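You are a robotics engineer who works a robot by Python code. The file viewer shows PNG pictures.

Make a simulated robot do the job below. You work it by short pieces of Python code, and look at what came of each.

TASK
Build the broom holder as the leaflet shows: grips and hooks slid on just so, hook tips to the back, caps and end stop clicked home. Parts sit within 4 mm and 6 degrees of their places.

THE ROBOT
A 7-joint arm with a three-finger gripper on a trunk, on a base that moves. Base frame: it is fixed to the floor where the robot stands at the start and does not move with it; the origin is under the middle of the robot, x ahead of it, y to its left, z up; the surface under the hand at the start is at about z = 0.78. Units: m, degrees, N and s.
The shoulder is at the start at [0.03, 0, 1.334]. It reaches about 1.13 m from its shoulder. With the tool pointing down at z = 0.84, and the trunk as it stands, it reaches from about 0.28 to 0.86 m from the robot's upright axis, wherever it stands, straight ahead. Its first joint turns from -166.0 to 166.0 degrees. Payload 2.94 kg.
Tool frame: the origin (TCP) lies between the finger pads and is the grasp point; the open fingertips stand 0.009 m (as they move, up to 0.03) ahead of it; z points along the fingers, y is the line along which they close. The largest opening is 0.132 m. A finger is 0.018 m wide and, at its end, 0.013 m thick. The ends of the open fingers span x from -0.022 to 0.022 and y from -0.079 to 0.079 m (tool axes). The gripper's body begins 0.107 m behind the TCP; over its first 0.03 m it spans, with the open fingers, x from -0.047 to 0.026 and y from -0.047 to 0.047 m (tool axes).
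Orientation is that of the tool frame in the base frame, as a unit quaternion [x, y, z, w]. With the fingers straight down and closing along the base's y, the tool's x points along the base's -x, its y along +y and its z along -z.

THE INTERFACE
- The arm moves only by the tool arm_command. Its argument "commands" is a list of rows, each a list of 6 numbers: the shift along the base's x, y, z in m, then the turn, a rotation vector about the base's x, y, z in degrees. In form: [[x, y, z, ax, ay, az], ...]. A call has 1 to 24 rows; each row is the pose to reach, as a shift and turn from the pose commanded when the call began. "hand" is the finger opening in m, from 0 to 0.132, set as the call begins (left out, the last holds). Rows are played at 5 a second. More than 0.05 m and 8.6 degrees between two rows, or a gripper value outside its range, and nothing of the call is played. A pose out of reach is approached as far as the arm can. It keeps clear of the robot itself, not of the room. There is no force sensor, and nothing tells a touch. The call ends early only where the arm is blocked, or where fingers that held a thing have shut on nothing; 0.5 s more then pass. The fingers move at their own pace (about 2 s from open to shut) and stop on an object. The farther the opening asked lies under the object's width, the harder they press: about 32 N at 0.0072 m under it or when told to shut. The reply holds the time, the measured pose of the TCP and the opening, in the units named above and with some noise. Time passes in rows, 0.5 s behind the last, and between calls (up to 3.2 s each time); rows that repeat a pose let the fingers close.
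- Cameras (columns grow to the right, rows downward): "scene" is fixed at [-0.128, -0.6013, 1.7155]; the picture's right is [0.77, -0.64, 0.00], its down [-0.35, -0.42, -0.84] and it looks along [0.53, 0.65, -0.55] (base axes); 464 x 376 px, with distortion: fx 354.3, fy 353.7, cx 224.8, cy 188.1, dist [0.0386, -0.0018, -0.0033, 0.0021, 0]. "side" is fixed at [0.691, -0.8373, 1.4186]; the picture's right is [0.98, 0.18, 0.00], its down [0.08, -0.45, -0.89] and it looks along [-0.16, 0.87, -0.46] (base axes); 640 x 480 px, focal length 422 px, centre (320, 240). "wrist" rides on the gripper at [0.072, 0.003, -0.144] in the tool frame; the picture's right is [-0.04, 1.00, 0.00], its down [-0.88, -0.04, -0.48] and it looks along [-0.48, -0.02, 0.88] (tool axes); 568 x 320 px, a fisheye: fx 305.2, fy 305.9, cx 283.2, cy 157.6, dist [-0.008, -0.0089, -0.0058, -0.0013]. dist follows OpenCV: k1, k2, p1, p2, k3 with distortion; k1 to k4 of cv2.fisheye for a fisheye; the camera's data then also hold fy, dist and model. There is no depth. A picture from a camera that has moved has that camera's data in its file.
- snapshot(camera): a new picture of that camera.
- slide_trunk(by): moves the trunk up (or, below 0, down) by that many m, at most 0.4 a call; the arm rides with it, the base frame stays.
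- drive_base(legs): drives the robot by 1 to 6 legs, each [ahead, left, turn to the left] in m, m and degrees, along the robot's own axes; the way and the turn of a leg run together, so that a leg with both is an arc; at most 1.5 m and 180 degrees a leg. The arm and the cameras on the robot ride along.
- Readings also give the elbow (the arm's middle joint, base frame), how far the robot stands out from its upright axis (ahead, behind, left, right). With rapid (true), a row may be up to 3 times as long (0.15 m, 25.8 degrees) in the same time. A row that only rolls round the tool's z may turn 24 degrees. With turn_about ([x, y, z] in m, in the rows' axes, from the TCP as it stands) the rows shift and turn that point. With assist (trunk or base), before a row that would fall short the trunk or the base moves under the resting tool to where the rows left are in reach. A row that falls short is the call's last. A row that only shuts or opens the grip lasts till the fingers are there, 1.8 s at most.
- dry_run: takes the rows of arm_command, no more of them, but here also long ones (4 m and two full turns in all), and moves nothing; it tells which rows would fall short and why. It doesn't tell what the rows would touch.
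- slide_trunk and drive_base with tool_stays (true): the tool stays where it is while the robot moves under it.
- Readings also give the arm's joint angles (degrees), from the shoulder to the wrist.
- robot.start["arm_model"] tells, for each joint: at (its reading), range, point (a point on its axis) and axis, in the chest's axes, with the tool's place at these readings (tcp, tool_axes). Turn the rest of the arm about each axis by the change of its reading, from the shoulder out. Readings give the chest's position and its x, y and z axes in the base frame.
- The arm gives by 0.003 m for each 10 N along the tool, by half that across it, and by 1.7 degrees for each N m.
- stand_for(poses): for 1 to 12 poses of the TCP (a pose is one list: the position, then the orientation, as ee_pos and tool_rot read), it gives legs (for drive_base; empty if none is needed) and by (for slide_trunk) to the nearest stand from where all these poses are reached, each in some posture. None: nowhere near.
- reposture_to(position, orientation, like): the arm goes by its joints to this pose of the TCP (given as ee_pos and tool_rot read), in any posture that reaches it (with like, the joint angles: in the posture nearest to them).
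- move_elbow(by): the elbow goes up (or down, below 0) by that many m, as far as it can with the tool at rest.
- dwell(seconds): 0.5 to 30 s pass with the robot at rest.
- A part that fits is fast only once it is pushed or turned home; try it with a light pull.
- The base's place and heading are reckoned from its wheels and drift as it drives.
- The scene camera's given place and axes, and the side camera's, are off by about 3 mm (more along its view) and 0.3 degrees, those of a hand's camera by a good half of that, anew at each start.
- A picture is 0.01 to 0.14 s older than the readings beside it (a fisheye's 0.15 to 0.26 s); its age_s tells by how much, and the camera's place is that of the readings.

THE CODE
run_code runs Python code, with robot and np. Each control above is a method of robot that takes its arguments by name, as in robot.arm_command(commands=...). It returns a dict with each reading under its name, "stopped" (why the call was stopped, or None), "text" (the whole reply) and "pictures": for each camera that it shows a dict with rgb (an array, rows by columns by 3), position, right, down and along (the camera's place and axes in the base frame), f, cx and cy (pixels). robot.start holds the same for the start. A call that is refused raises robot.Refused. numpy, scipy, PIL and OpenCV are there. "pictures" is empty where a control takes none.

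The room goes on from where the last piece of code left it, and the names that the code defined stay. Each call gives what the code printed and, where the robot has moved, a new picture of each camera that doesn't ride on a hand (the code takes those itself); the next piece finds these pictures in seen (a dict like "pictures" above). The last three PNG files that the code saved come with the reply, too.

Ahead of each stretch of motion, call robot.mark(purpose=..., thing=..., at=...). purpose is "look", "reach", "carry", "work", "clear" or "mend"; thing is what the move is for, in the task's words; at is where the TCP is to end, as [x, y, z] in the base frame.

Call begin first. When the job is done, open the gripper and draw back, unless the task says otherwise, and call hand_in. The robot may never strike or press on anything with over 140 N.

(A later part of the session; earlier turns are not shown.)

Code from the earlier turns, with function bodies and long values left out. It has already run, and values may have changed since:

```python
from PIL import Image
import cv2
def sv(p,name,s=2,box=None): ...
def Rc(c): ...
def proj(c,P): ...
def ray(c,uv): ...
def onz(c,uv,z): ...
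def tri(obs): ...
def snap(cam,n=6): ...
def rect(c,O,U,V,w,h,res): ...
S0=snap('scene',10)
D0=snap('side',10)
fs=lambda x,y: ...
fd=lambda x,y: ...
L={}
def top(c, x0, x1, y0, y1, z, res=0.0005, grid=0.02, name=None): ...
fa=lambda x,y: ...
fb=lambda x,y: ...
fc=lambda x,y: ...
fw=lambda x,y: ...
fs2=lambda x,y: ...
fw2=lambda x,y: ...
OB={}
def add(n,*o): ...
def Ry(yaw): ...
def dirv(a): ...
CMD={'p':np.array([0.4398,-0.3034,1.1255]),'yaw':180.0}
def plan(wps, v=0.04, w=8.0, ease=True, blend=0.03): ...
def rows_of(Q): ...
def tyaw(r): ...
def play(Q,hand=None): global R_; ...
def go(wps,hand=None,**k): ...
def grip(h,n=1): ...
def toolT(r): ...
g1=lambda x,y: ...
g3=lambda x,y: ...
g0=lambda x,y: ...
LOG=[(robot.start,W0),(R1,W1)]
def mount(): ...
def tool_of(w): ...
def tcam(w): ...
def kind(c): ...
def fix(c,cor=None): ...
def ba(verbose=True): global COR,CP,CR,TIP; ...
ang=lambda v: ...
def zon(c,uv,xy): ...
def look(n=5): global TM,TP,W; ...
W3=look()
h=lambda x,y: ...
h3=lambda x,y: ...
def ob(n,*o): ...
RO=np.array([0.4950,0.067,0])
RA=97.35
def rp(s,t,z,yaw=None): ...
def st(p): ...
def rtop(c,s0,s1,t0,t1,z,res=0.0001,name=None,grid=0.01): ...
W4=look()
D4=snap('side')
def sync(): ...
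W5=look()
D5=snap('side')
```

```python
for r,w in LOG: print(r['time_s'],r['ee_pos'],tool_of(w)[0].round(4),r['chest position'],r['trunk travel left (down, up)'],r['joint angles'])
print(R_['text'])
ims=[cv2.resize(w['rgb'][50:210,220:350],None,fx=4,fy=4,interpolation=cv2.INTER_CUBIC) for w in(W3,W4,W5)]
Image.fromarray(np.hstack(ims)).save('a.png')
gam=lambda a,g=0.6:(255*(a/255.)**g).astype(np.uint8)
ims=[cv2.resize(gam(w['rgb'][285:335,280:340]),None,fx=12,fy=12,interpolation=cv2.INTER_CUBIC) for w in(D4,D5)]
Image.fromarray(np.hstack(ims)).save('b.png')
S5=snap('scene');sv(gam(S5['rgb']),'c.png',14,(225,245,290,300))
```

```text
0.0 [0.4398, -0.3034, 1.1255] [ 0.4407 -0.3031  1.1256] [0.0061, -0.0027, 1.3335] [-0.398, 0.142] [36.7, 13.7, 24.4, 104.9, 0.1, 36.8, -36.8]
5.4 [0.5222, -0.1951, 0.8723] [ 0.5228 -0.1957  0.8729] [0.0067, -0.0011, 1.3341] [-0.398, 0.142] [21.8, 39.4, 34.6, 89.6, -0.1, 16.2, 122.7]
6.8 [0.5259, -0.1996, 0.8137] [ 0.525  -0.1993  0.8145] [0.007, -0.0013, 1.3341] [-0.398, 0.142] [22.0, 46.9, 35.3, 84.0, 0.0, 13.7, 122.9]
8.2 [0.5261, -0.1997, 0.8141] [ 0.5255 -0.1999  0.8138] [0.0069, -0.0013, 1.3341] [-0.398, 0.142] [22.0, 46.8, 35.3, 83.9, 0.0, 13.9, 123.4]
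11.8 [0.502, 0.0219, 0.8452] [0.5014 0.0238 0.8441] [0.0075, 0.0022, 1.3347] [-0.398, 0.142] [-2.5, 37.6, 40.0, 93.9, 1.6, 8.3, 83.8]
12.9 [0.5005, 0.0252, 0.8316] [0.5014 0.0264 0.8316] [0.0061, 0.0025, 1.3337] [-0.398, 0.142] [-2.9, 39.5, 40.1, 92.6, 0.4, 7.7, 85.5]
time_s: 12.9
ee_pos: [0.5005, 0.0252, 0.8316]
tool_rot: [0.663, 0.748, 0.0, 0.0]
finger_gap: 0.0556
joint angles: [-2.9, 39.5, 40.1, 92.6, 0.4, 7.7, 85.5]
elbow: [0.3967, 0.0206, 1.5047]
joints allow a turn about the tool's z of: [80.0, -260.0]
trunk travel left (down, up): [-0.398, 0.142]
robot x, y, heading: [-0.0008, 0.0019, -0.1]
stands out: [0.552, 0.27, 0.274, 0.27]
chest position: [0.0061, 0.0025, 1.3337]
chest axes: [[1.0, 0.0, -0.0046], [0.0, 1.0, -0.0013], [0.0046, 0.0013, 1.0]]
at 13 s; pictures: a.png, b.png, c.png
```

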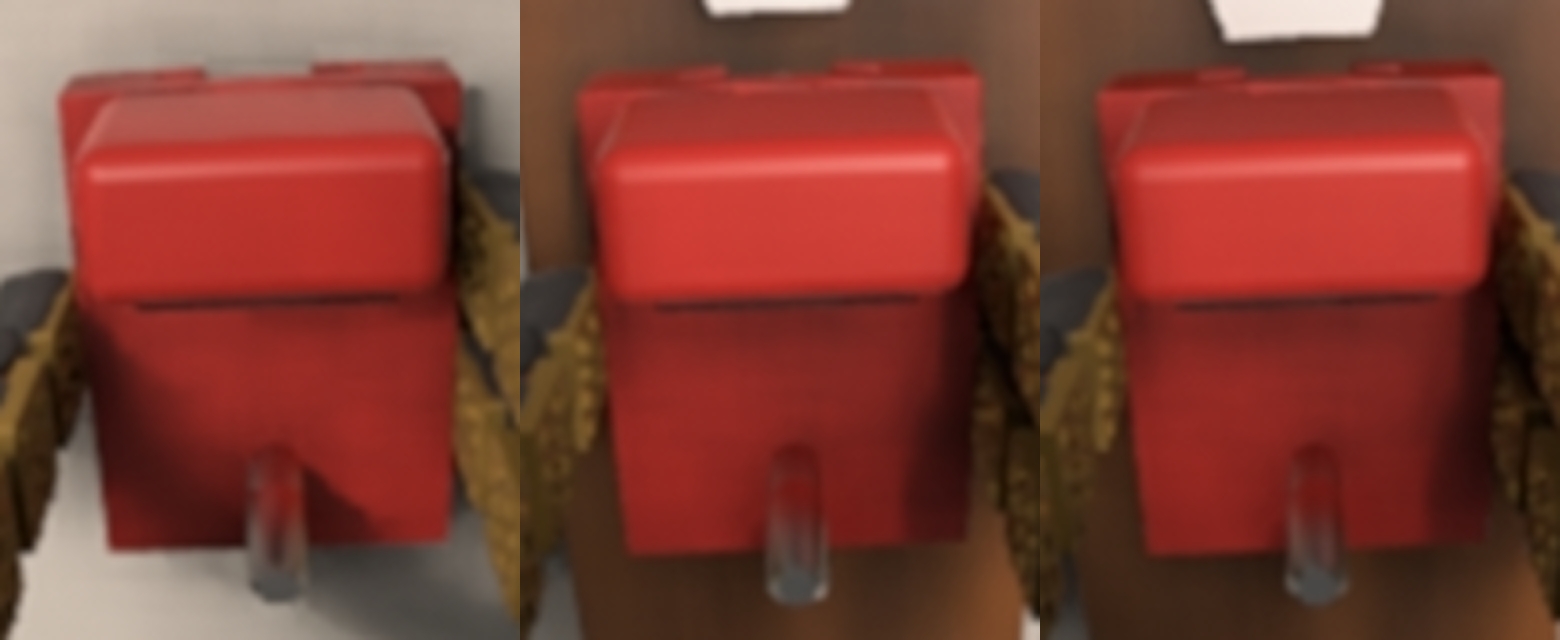

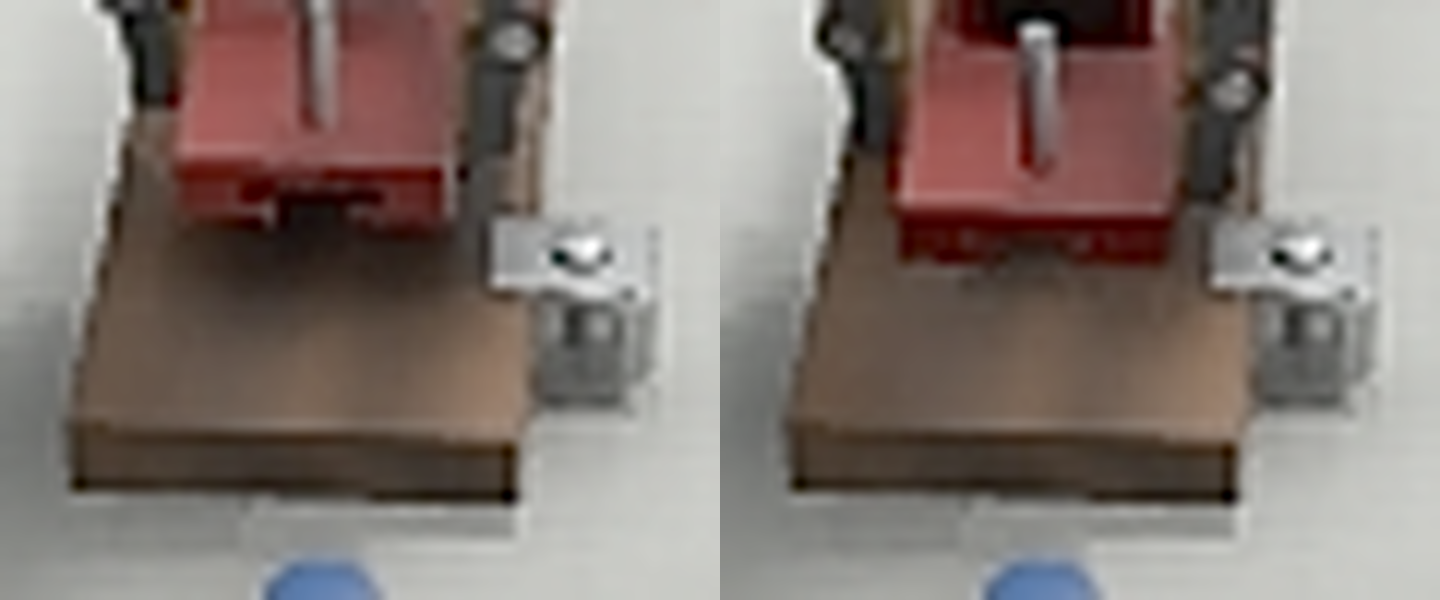

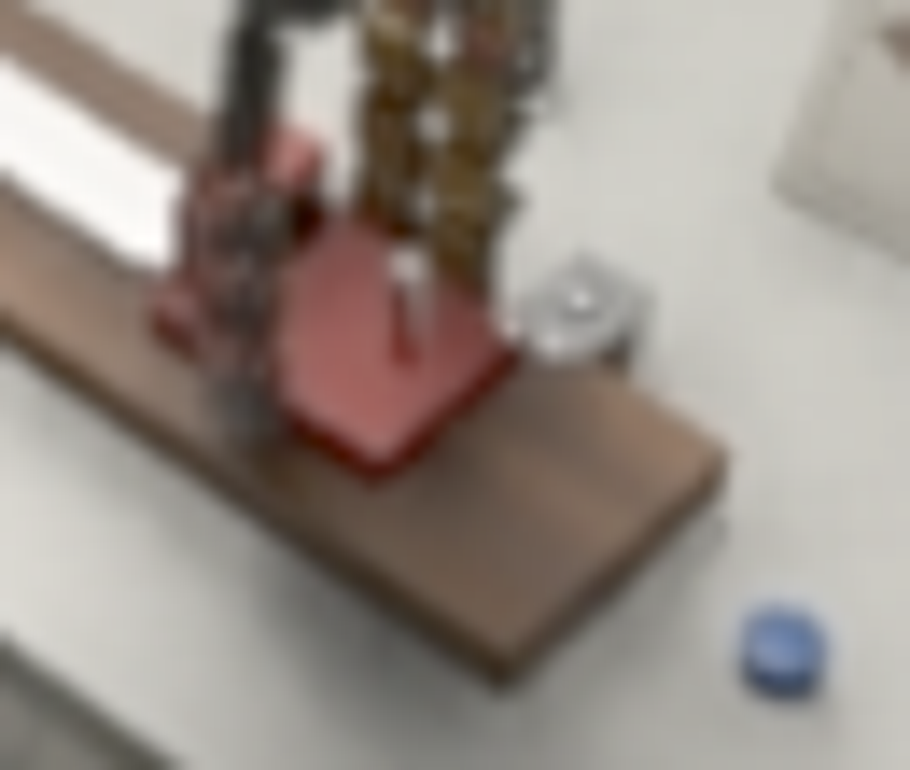

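```python
robot.mark(purpose='work',thing='red grip',at=rp(0.253,0.0015,0.83)[:3])
go([rp(-0.030,0.0018,0.8285,97.2)],v=0.008)
W6=look();print(st(TP),R_['chest position'],R_['chest axes'][2])
rtop(W6,-0.09,0.05,-0.06,0.06,0.807,res=0.00014,name='c.png')
```

```text
t 14.0 n 4 cmd [0.5006 0.0375 0.8285] 97.2 err mm [ 0.1 -2.5  3.3] yaw 97.54 tilt [0. 0.] gap 0.0556 J [-4.1, 39.5, 40.1, 92.6, 0.0, 7.8, 86.6]
tcp [0.5011 0.0352 0.833 ] yaw 97.43 tilt [-0.11 -0.02] off [ 0.5 -2.3  4.5]
[-0.03232534  0.00200296  0.83301916] [0.0063, 0.0023, 1.3336] [0.0047, 0.0011, 1.0]
at 14 s; pictures: scene, side, c.png
```

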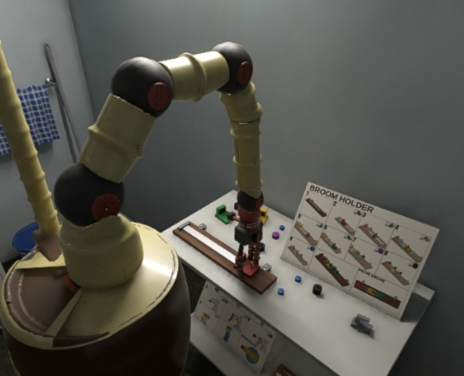

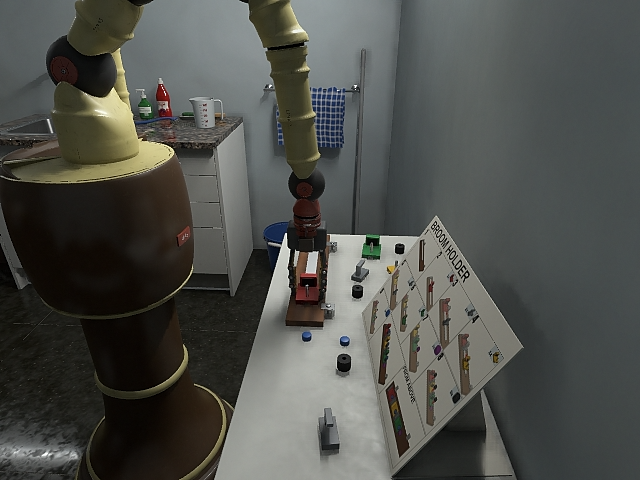

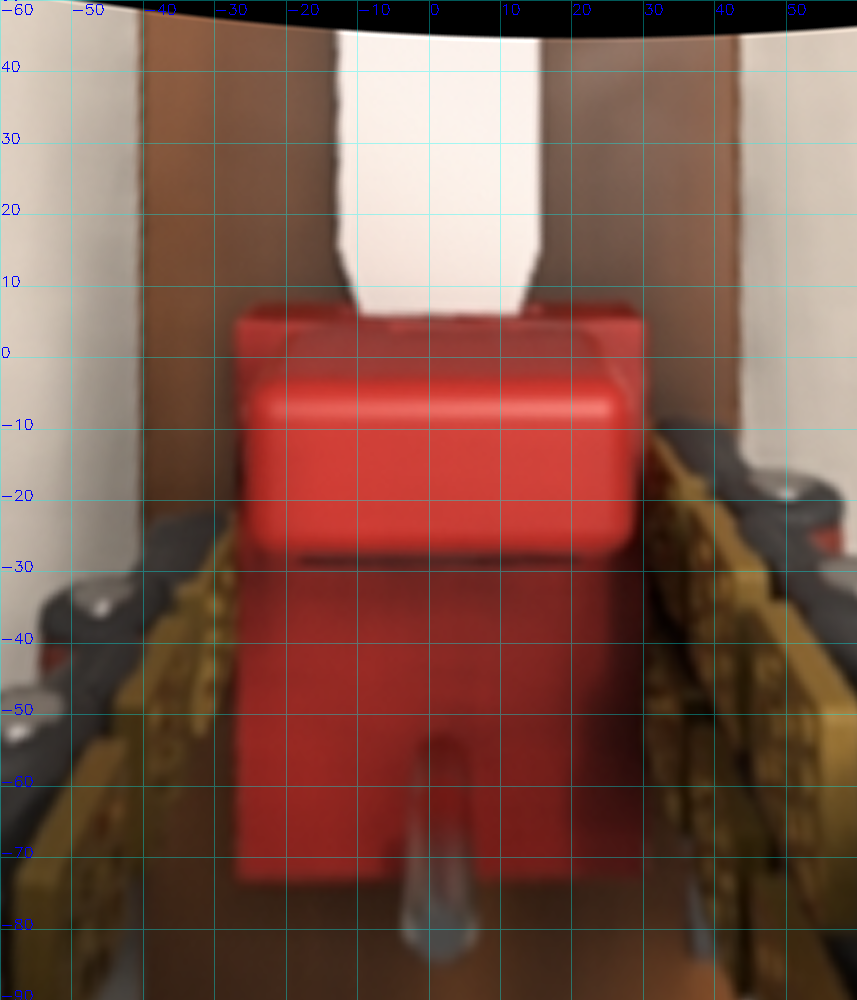

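```python
go([rp(0.212,0.0012,0.829,97.2)],v=0.02)
W7=look();print(st(TP),R_['chest position'],R_['chest axes'][2]);D7=snap('side');S7=snap('scene')
rtop(W7,0.16,0.30,-0.06,0.08,0.803,res=0.00014,name='c.png');sv(W7,'a.png',2.5);sv(gam(D7['rgb']),'b.png',14,(285,210,350,275))
```

```text
t 17.3 n 15 cmd [0.4691 0.2774 0.829 ] 97.2 err mm [-0.5 -2.   1.6] yaw 97.38 tilt [-0.09  0.08] gap 0.0556 J [-32.1, 42.5, 37.6, 86.6, 0.0, 13.0, 114.8]
tcp [0.47   0.2772 0.8316] yaw 97.22 tilt [-0.05  0.11] off [ 1.  -0.2  2.6]
[0.21165518 0.00211871 0.83156907] [0.0058, 0.0035, 1.3332] [0.0047, 0.0028, 1.0]
at 17 s; pictures: scene, side, c.png, a.png, b.png
```

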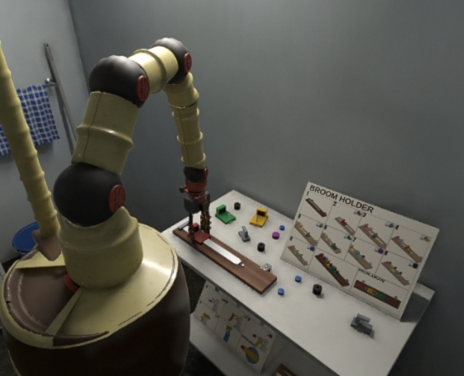

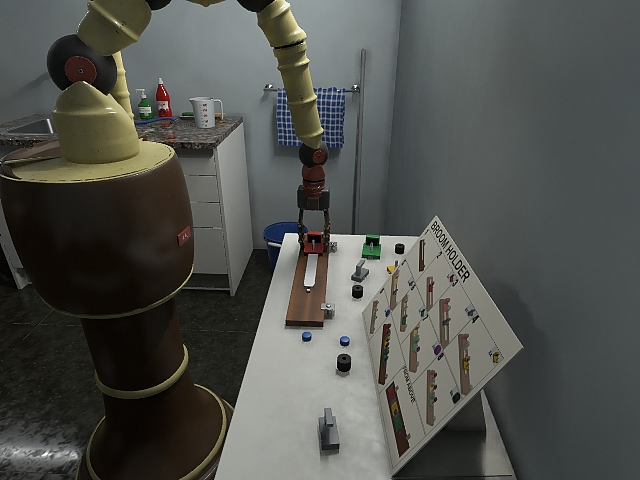

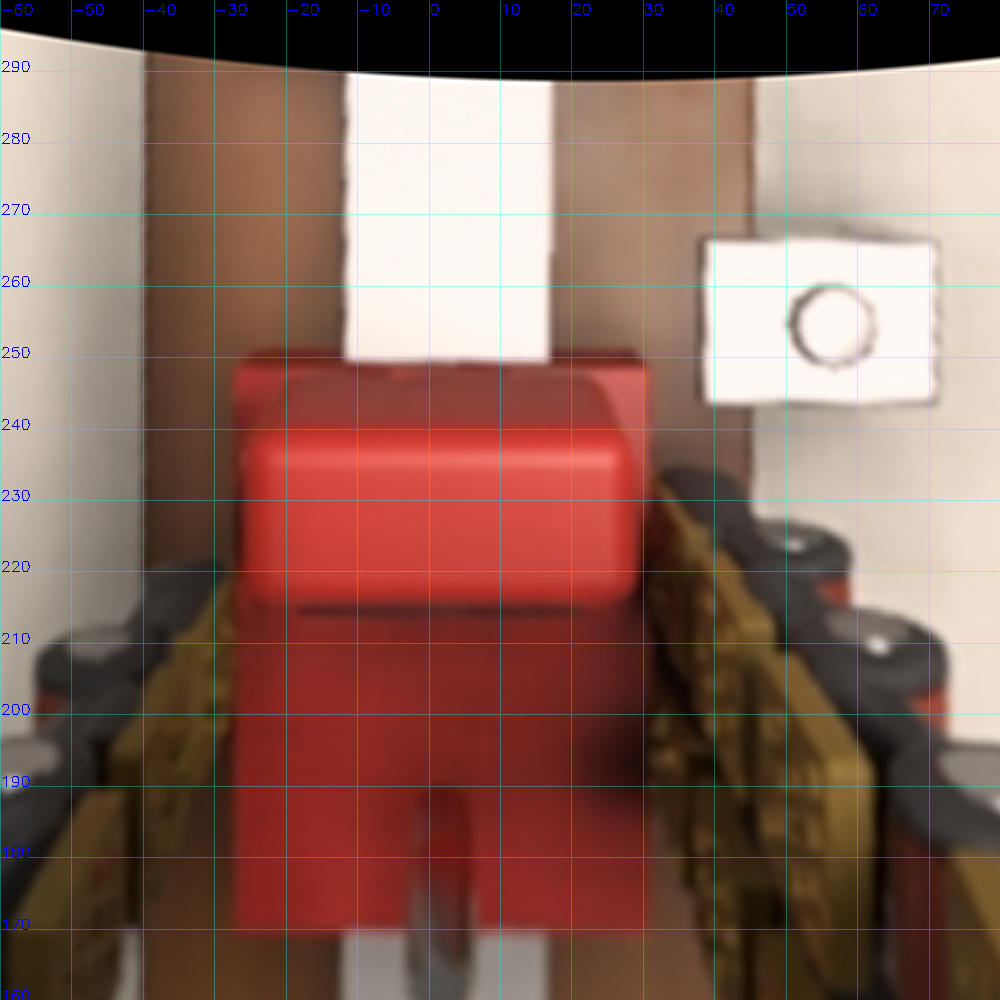

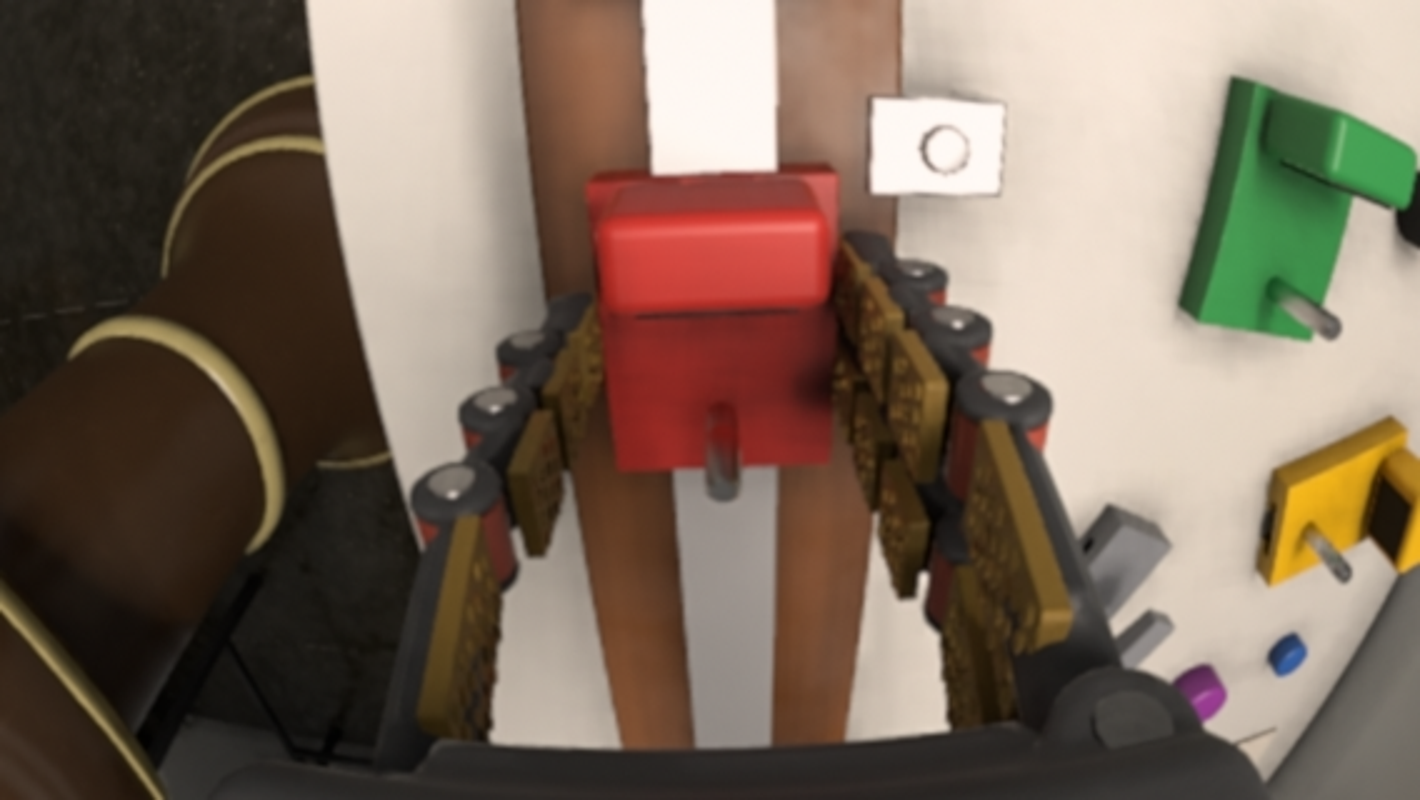

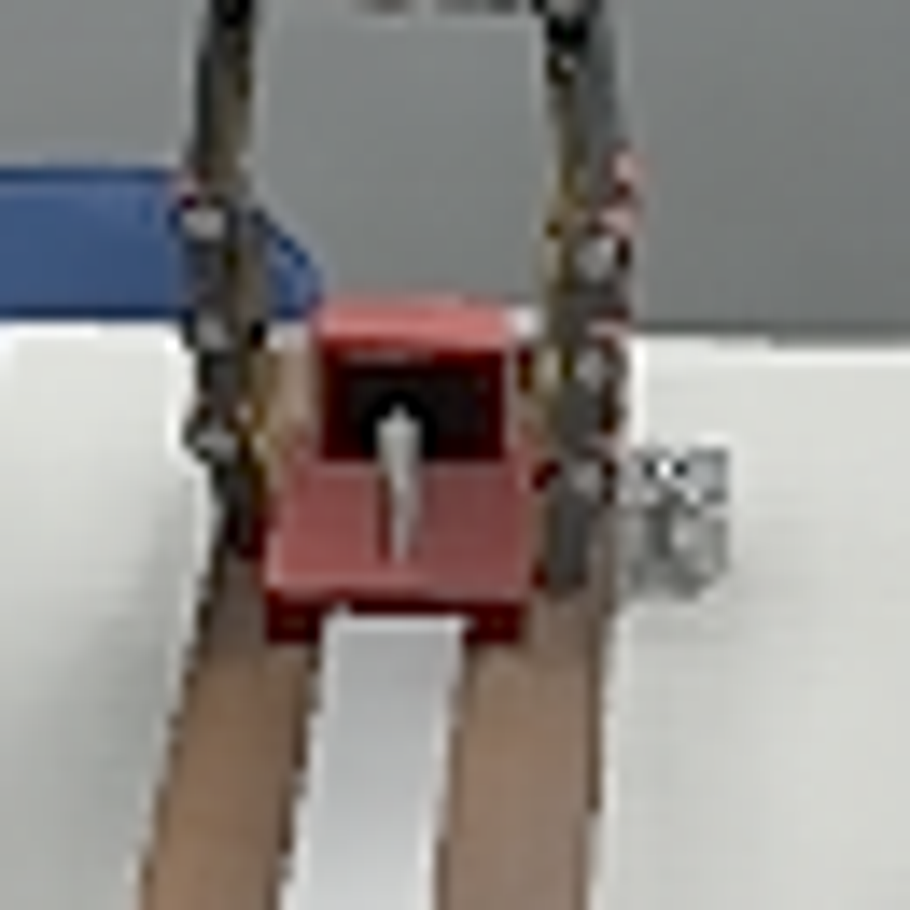

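```python
go([rp(0.2545,0.002,0.8295,97.1)],v=0.009)
W8=look();print(st(TP),R_['chest position'],R_['chest axes'][2])
rtop(W8,0.20,0.34,-0.06,0.08,0.808,res=0.00014,name='c.png');sv(W8,'a.png',2.5)
```

```text
t 19.0 n 7 cmd [0.4644 0.3197 0.8295] 97.1 err mm [ 0.7 -1.6  2.6] yaw 97.38 tilt [-0.09  0.08] gap 0.0556 J [-36.2, 44.1, 36.3, 84.2, 0.1, 15.2, 118.7]
tcp [0.4648 0.3185 0.8315] yaw 97.38 tilt [-0.07 -0.07] off [ 0.3 -1.2  2. ]
[0.25327169 0.00218707 0.83148471] [0.0059, 0.003, 1.3342] [0.0045, 0.0034, 1.0]
at 19 s; pictures: scene, side, c.png, a.png
```

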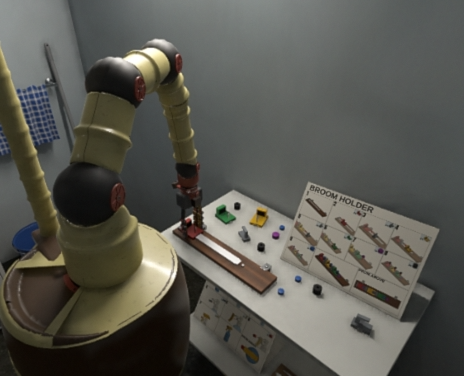

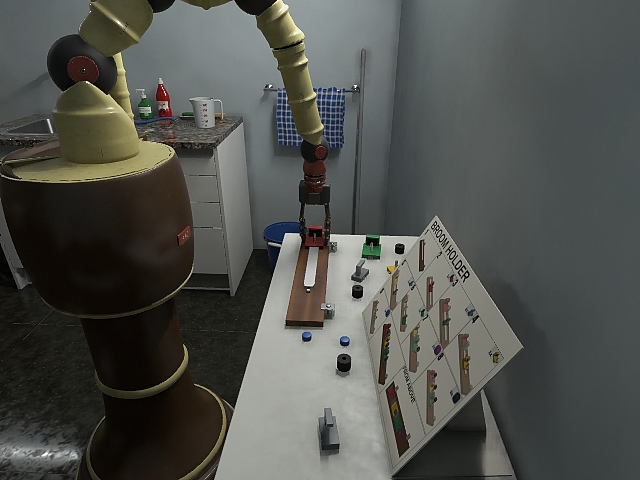

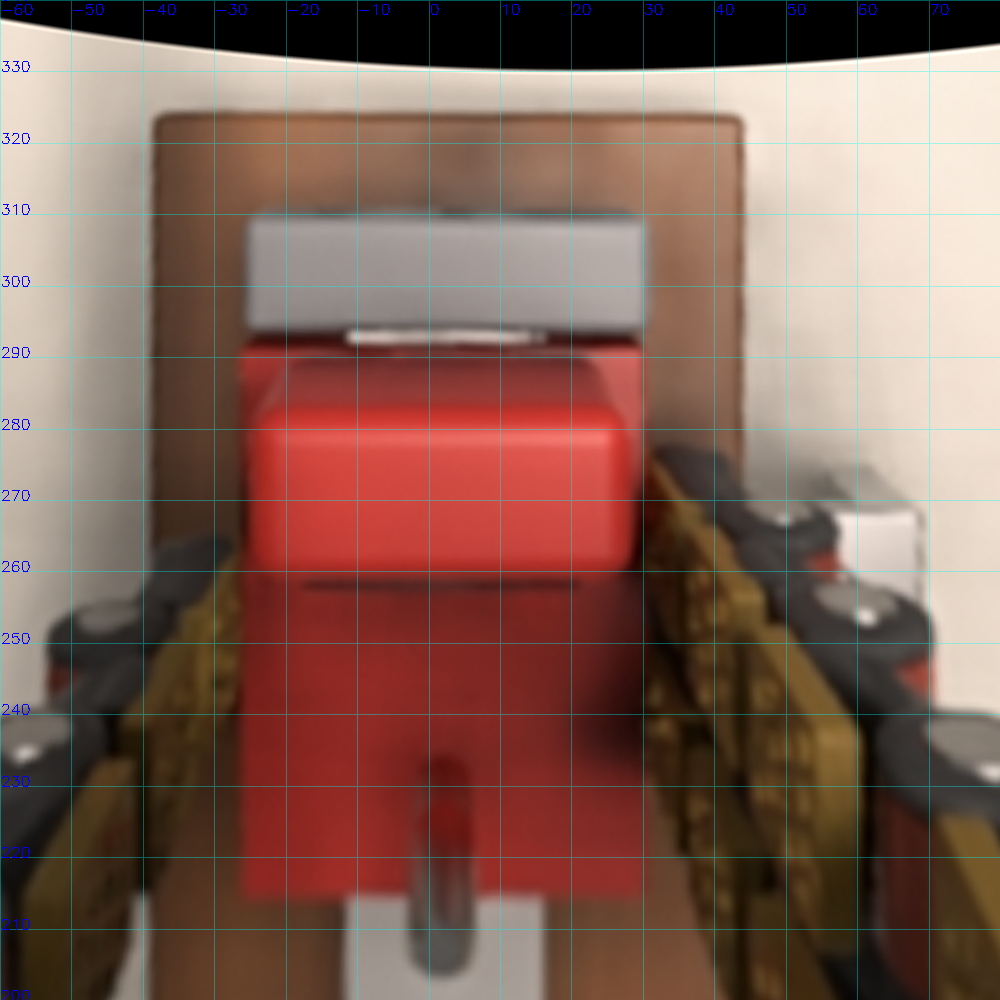

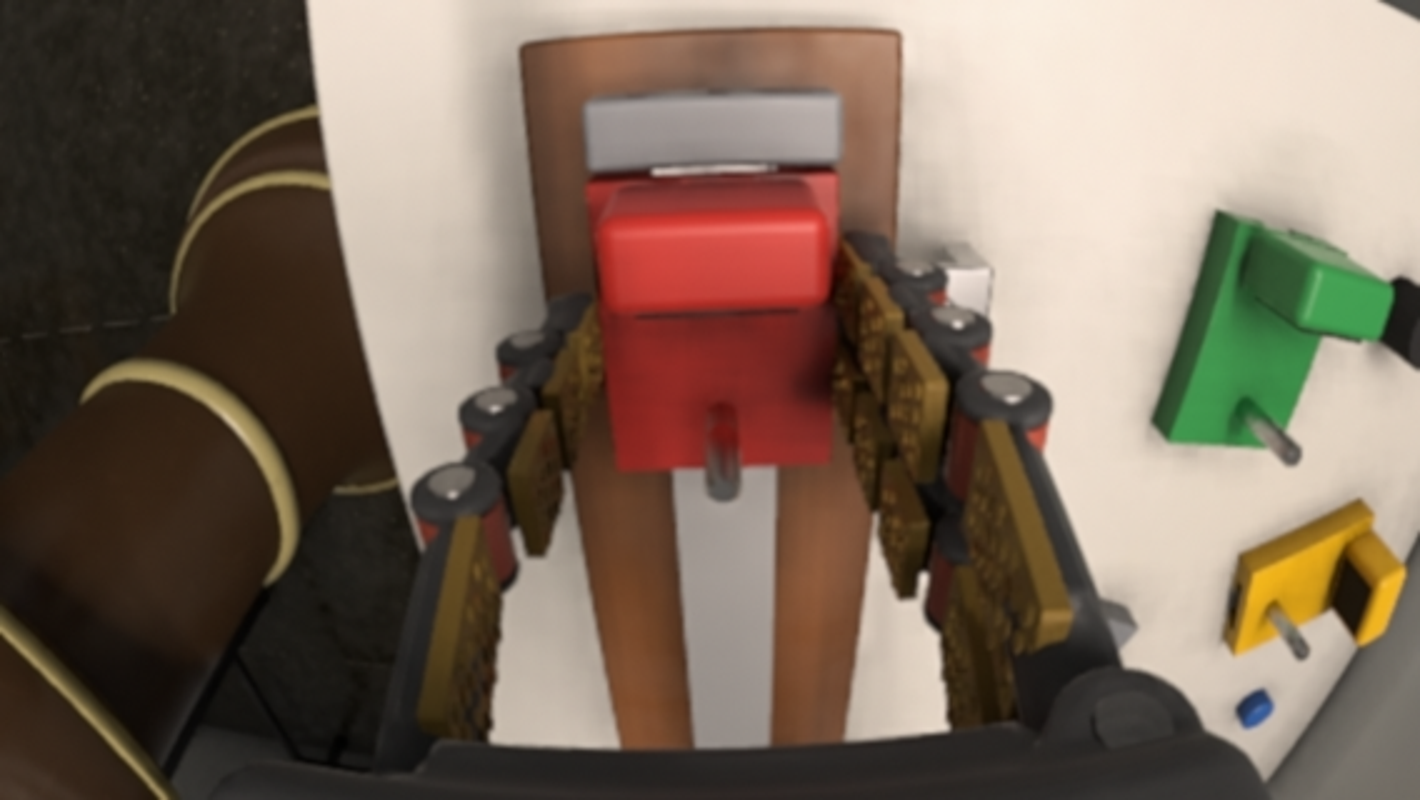

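```python
go([rp(0.2590,0.002,0.8295,97.1)],v=0.009)
W9=look();print(st(TP),R_['chest position'],R_['chest axes'][2])
rtop(W9,0.20,0.34,-0.06,0.08,0.809,res=0.00014,name='c.png');sv(W7,'a.png',6,(420,20,568,300))
```

```text
t 19.6 n 2 cmd [0.4638 0.3241 0.8295] 97.1 err mm [ 1.  -5.8  2.6] yaw 97.06 tilt [-0.07 -0.25] gap 0.0556 J [-36.5, 44.2, 36.3, 84.0, -0.8, 15.5, 120.3]
tcp [0.4636 0.3197 0.8313] yaw 96.99 tilt [-0.06 -0.14] off [-0.2 -4.5  1.8]
[0.25459358 0.00118337 0.83127431] [0.0071, 0.0009, 1.3334] [0.0049, 0.0015, 1.0]
at 20 s; pictures: scene, side, c.png, a.png
```

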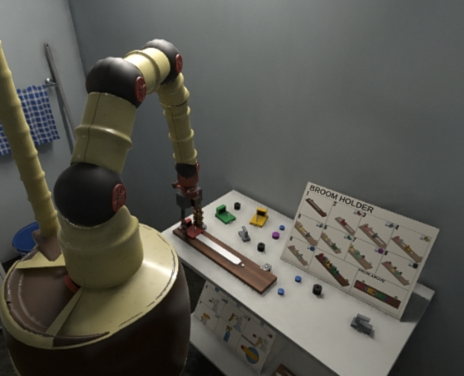

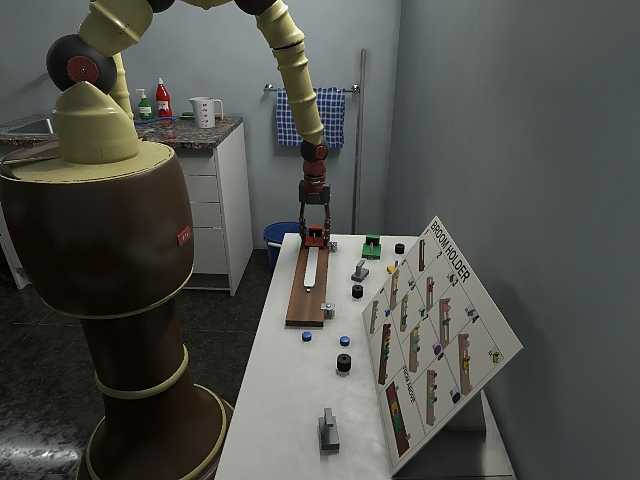

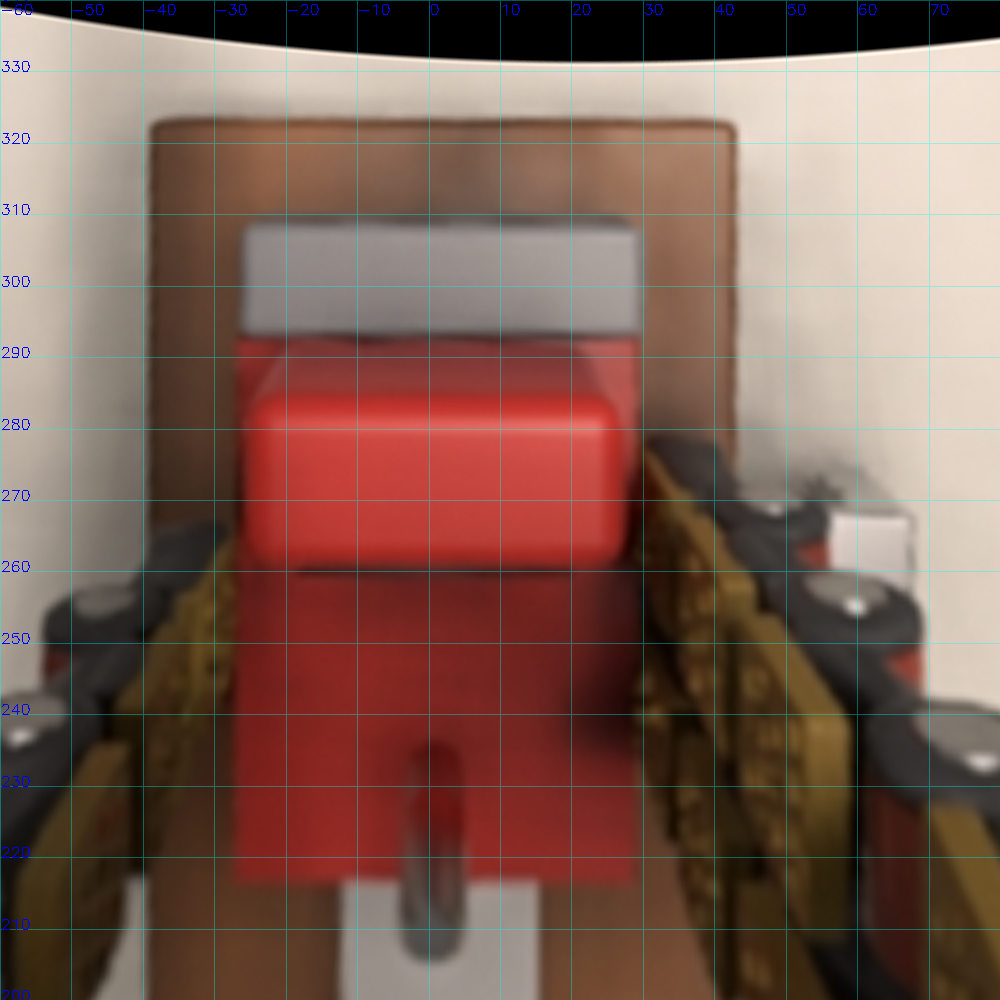

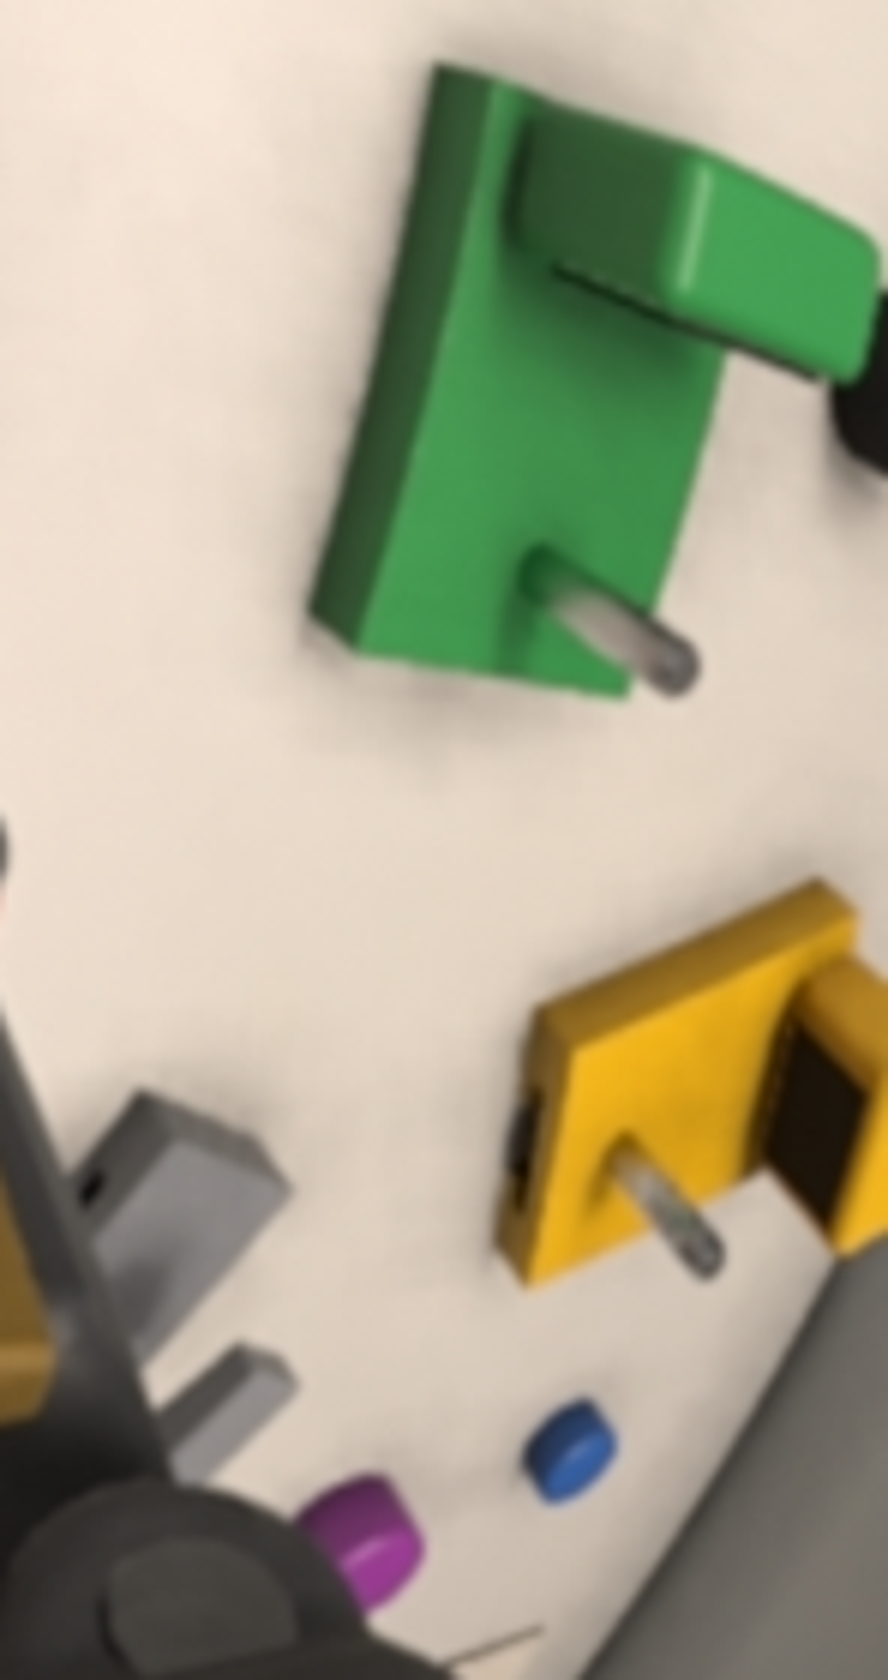

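```python
k7=lambda x,y:(420+x/6-.5,20+y/6-.5)
ob('gNL',(W7,k7(360,653)),(W8,g0(1171,443)));ob('gNR',(W7,k7(630,700)));ob('gFL',(W7,k7(497,80)),(W8,g0(1238,216)))
ob('yA',(W7,k7(575,1052)),(W8,g0(1253,567)),(S0,fa(676,290)));ob('yB',(W7,k7(527,1291)),(W8,g0(1235,655)),(S0,fa(772,324)));ob('yC',(W7,k7(858,912)),(W8,g0(1374,516)))
ob('b3',(W7,k7(583,1460)),(S0,fa(937,333)));ob('stop',(W7,k7(376,1578)));ob('cl2bolt',(W7,g0(947,150)))
OB['h2tip']=OB['h2tip'][:3];ob('h2tip',(W7,k7(279,1378)))
ba(['gNL','gNR','gFL','yA','yB','yC','b3','stop','cl2bolt','h2tip','h1c','h1d','h1e','h1f','bNL','rA'])
robot.mark(purpose='clear',thing='red grip',at=rp(0.256,0.002,0.90)[:3])
play([rp(0.2565,0.002,0.8305,97.1)],hand=0.070)
go([rp(0.256,0.002,0.885,97.1)],v=0.04,ease=False)
hk=np.mean([L[k] for k in('h1c','h1d','h1e','h1f')],0);hy=ang(L['h1c']+L['h1d']-L['h1e']-L['h1f'])+90;print(hk,hy)
robot.mark(purpose='reach',thing='first hook',at=[hk[0],hk[1],0.813])
go([[0.475,0.27,0.915,92],[hk[0]-0.005,hk[1]+0.02,0.915,hy],[hk[0],hk[1],0.865,hy]],v=0.047)
W10=look();print(R_['chest position'],R_['chest axes'][2])
def ttop(w,z,x0,x1,y0,y1,res=0.0001,name=None,grid=0.01):
    # plane at tool z, in tool axes: up = +x tool, right = +y tool
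    c=fix(tcam(w));im=rect(c,[x1,y0,z],[0,1,0],[-1,0,0],y1-y0,x1-x0,res).copy();ov=im.copy()
    for s in np.arange(np.ceil(x0/grid)*grid,x1,grid):
        r=int(round((x1-s)/res));cv2.line(ov,(0,r),(im.shape[1],r),(0,255,255),1)
        for a in(im,ov):cv2.putText(a,'%d'%round(s*1e3),(0,r),0,0.5,(0,0,255))
    for t in np.arange(np.ceil(y0/grid)*grid,y1,grid):
        r=int(round((t-y0)/res));cv2.line(ov,(r,0),(r,im.shape[0]),(0,255,255),1)
        for a in(im,ov):cv2.putText(a,'%d'%round(t*1e3),(r,14),0,0.5,(0,0,255))
    im=(0.65*im+0.35*ov).astype(np.uint8)
    if name: Image.fromarray(im).save(name)
    return im
sv(W10,'a.png',2);ttop(W10,TP[2]-0.793,-0.04,0.04,-0.05,0.05,name='b.png')
```

```text
cor mm [[0.5, -0.1, -0.6], [-1.5, -1.1, -1.7], [-2.7, -1.2, 0.0]] deg [[0.06, -0.26, -0.06], [0.09, -0.27, -0.14], [0.1, -0.13, -0.15]] sd wrist [0.3 1.1 1.9] [0.09 0.06 0.06]
{0.0716: [29.1, 0.5], 0.132: [9.7, 0.7]}
rA [ 0.5105 -0.2434  0.7922] [[-0.3, 0.2], [0.1, 0.1], [-0.2, -0.2], [0.3, -0.1], [-0.4, -0.0]]
h1c [ 0.6094 -0.3763  0.7929] [[-0.0, -0.0], [-0.2, 0.2], [0.1, -0.2]]
bNL [ 0.4687 -0.0695  0.794 ] [[0.4, -0.1], [-0.1, 0.3], [-0.3, 0.6], [0.4, 0.3], [-0.5, 0.1], [1.0, -0.1]]
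gNL [0.6166 0.288  0.7913] [[0.9, 0.9], [0.0, 0.4], [0.1, -0.1], [-0.0, 0.6], [-0.2, -0.7]]
gNR [0.6723 0.2883 0.7911] [[-0.0, 0.4], [0.0, -0.5], [0.4, -0.7], [-0.5, -0.0]]
h2tip [0.6269 0.1949 0.824 ] [[-0.1, 0.0], [-0.4, -0.3], [0.3, 0.1], [-0.1, 0.0]]
cl2bolt [0.5201 0.3257 0.7989] [[-0.2, -0.1], [0.2, 0.1], [-0.0, 0.0]]
h1d [ 0.6378 -0.3689  0.7921] [[-0.0, -0.1], [0.0, -0.1], [0.4, -0.0], [-0.1, 0.1]]
h1e [ 0.6225 -0.3157  0.7781] [[0.1, -0.1], [-0.1, 0.1]]
h1f [ 0.5938 -0.322   0.7807] [[0.1, -0.1], [-0.0, 0.1], [-0.6, 0.2]]
stop [0.7207 0.1016 0.7928] [[0.4, 0.1], [0.7, -0.1], [-1.5, -0.2]]
gFL [0.6215 0.364  0.7838] [[-0.9, -0.0], [0.9, 0.1]]
yA [0.6953 0.2289 0.7899] [[-0.2, -0.8], [0.4, 1.3], [0.0, 0.6]]
yB [0.7155 0.1781 0.7917] [[0.1, -0.2], [-0.1, 0.2], [0.1, -0.0]]
yC [0.7507 0.2624 0.7991] [[0.1, 0.0], [-0.1, -0.1]]
b3 [0.7782 0.1221 0.7876] [[0.0, 0.0], [-0.0, 0.1]]
t 20.6 n 1 cmd [0.4642 0.3216 0.8305] 97.1 err mm [ 1.  -0.6  0.5] yaw 97.13 tilt [0.16 0.01] gap 0.0698 J [-36.4, 44.0, 36.5, 84.2, -0.3, 14.8, 119.5]
t 21.4 n 2 cmd [0.4642 0.3212 0.885 ] 97.1 err mm [-0.8 -2.8  0.3] yaw 97.13 tilt [0.24 0.1 ] gap 0.0698 J [-36.3, 37.4, 35.7, 88.5, -0.2, 17.7, 119.4]
[ 0.61589596 -0.34574239  0.78596029] 16.027476006735597
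t 26.1 n 18 cmd [ 0.6159 -0.3457  0.865 ] 16.0 err mm [-0.8  2.   2.1] yaw 16.1 tilt [0.1  0.13] gap 0.0698 J [30.7, 54.3, 26.4, 65.6, 0.5, 33.5, 132.7]
tcp [ 0.6139 -0.3433  0.8672] yaw 16.1 tilt [0.01 0.16] off [-2.   2.4  2.2]
[0.0084, -0.0029, 1.3327] [0.0056, -0.002, 1.0]
at 26 s; pictures: scene, side, a.png, b.png
```

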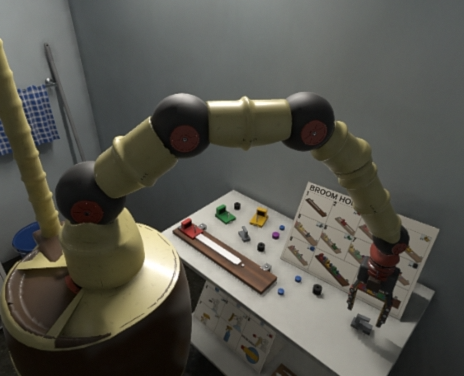

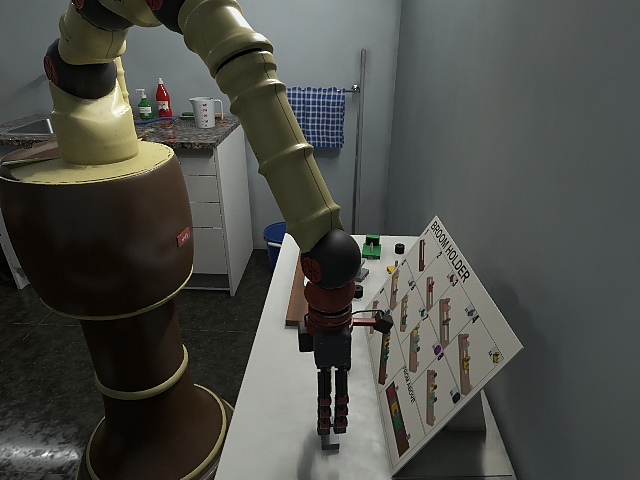

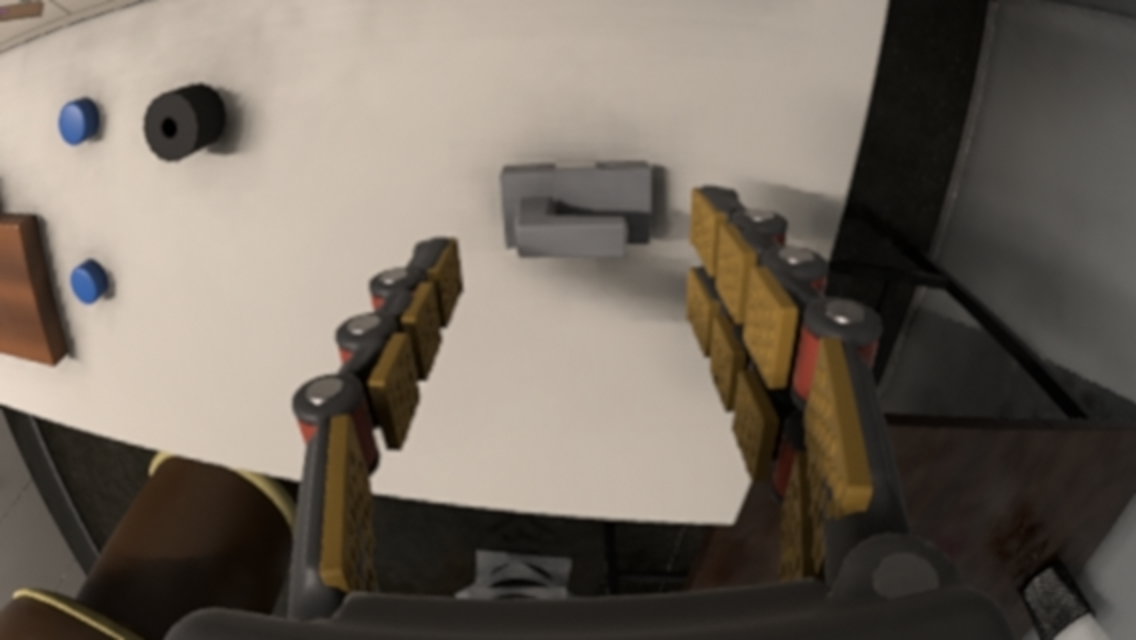

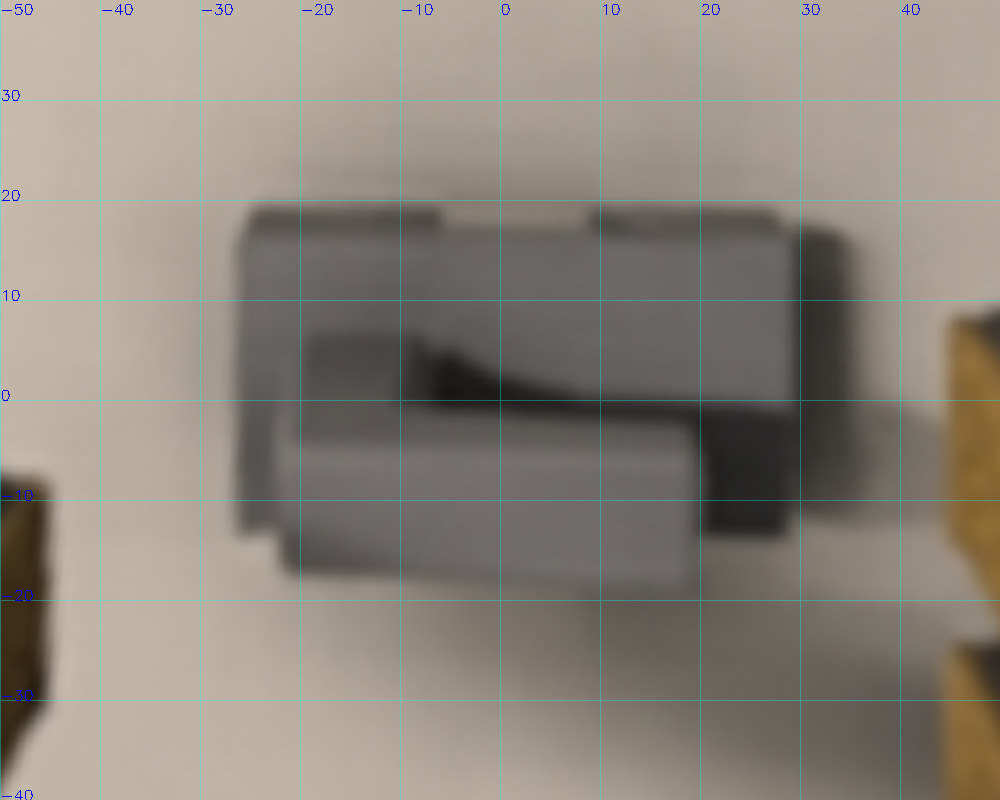

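```python
def rel(dx,dy,z,dyaw=0):
    p=CMD['p']+Ry(CMD['yaw'])@np.array([dx,dy,0]);return [p[0],p[1],z,CMD['yaw']+dyaw]
go([rel(0.0012,0.0006,0.812,-0.2)],v=0.02)
look();grip(0.046,1)
W11=look();print(R_['chest position'],R_['chest axes'][2])
ttop(W11,TP[2]-0.793,-0.04,0.04,-0.05,0.05,name='b.png')
```

```text
t 27.6 n 5 cmd [ 0.6172 -0.346   0.812 ] 15.8 err mm [-2.4 -0.1  1. ] yaw 16.1 tilt [0.08 0.24] gap 0.0698 J [30.8, 61.6, 24.2, 62.5, 0.6, 31.5, 132.5]
tcp [ 0.6157 -0.3473  0.8128] yaw 16.12 tilt [0.1  0.15] off [-1.5 -1.3  0.8]
t 28.6 n 1 cmd [ 0.6172 -0.346   0.812 ] 15.8 err mm [-2.4 -0.3  0.9] yaw 16.1 tilt [-0.03  0.23] gap 0.0557 J [30.8, 61.7, 24.2, 62.3, 0.6, 31.6, 132.5]
tcp [ 0.6158 -0.3474  0.8127] yaw 16.12 tilt [0.04 0.21] off [-1.4 -1.4  0.7]
[0.0086, -0.0032, 1.3327] [0.0058, -0.0022, 1.0]
at 29 s; pictures: scene, side, b.png
```

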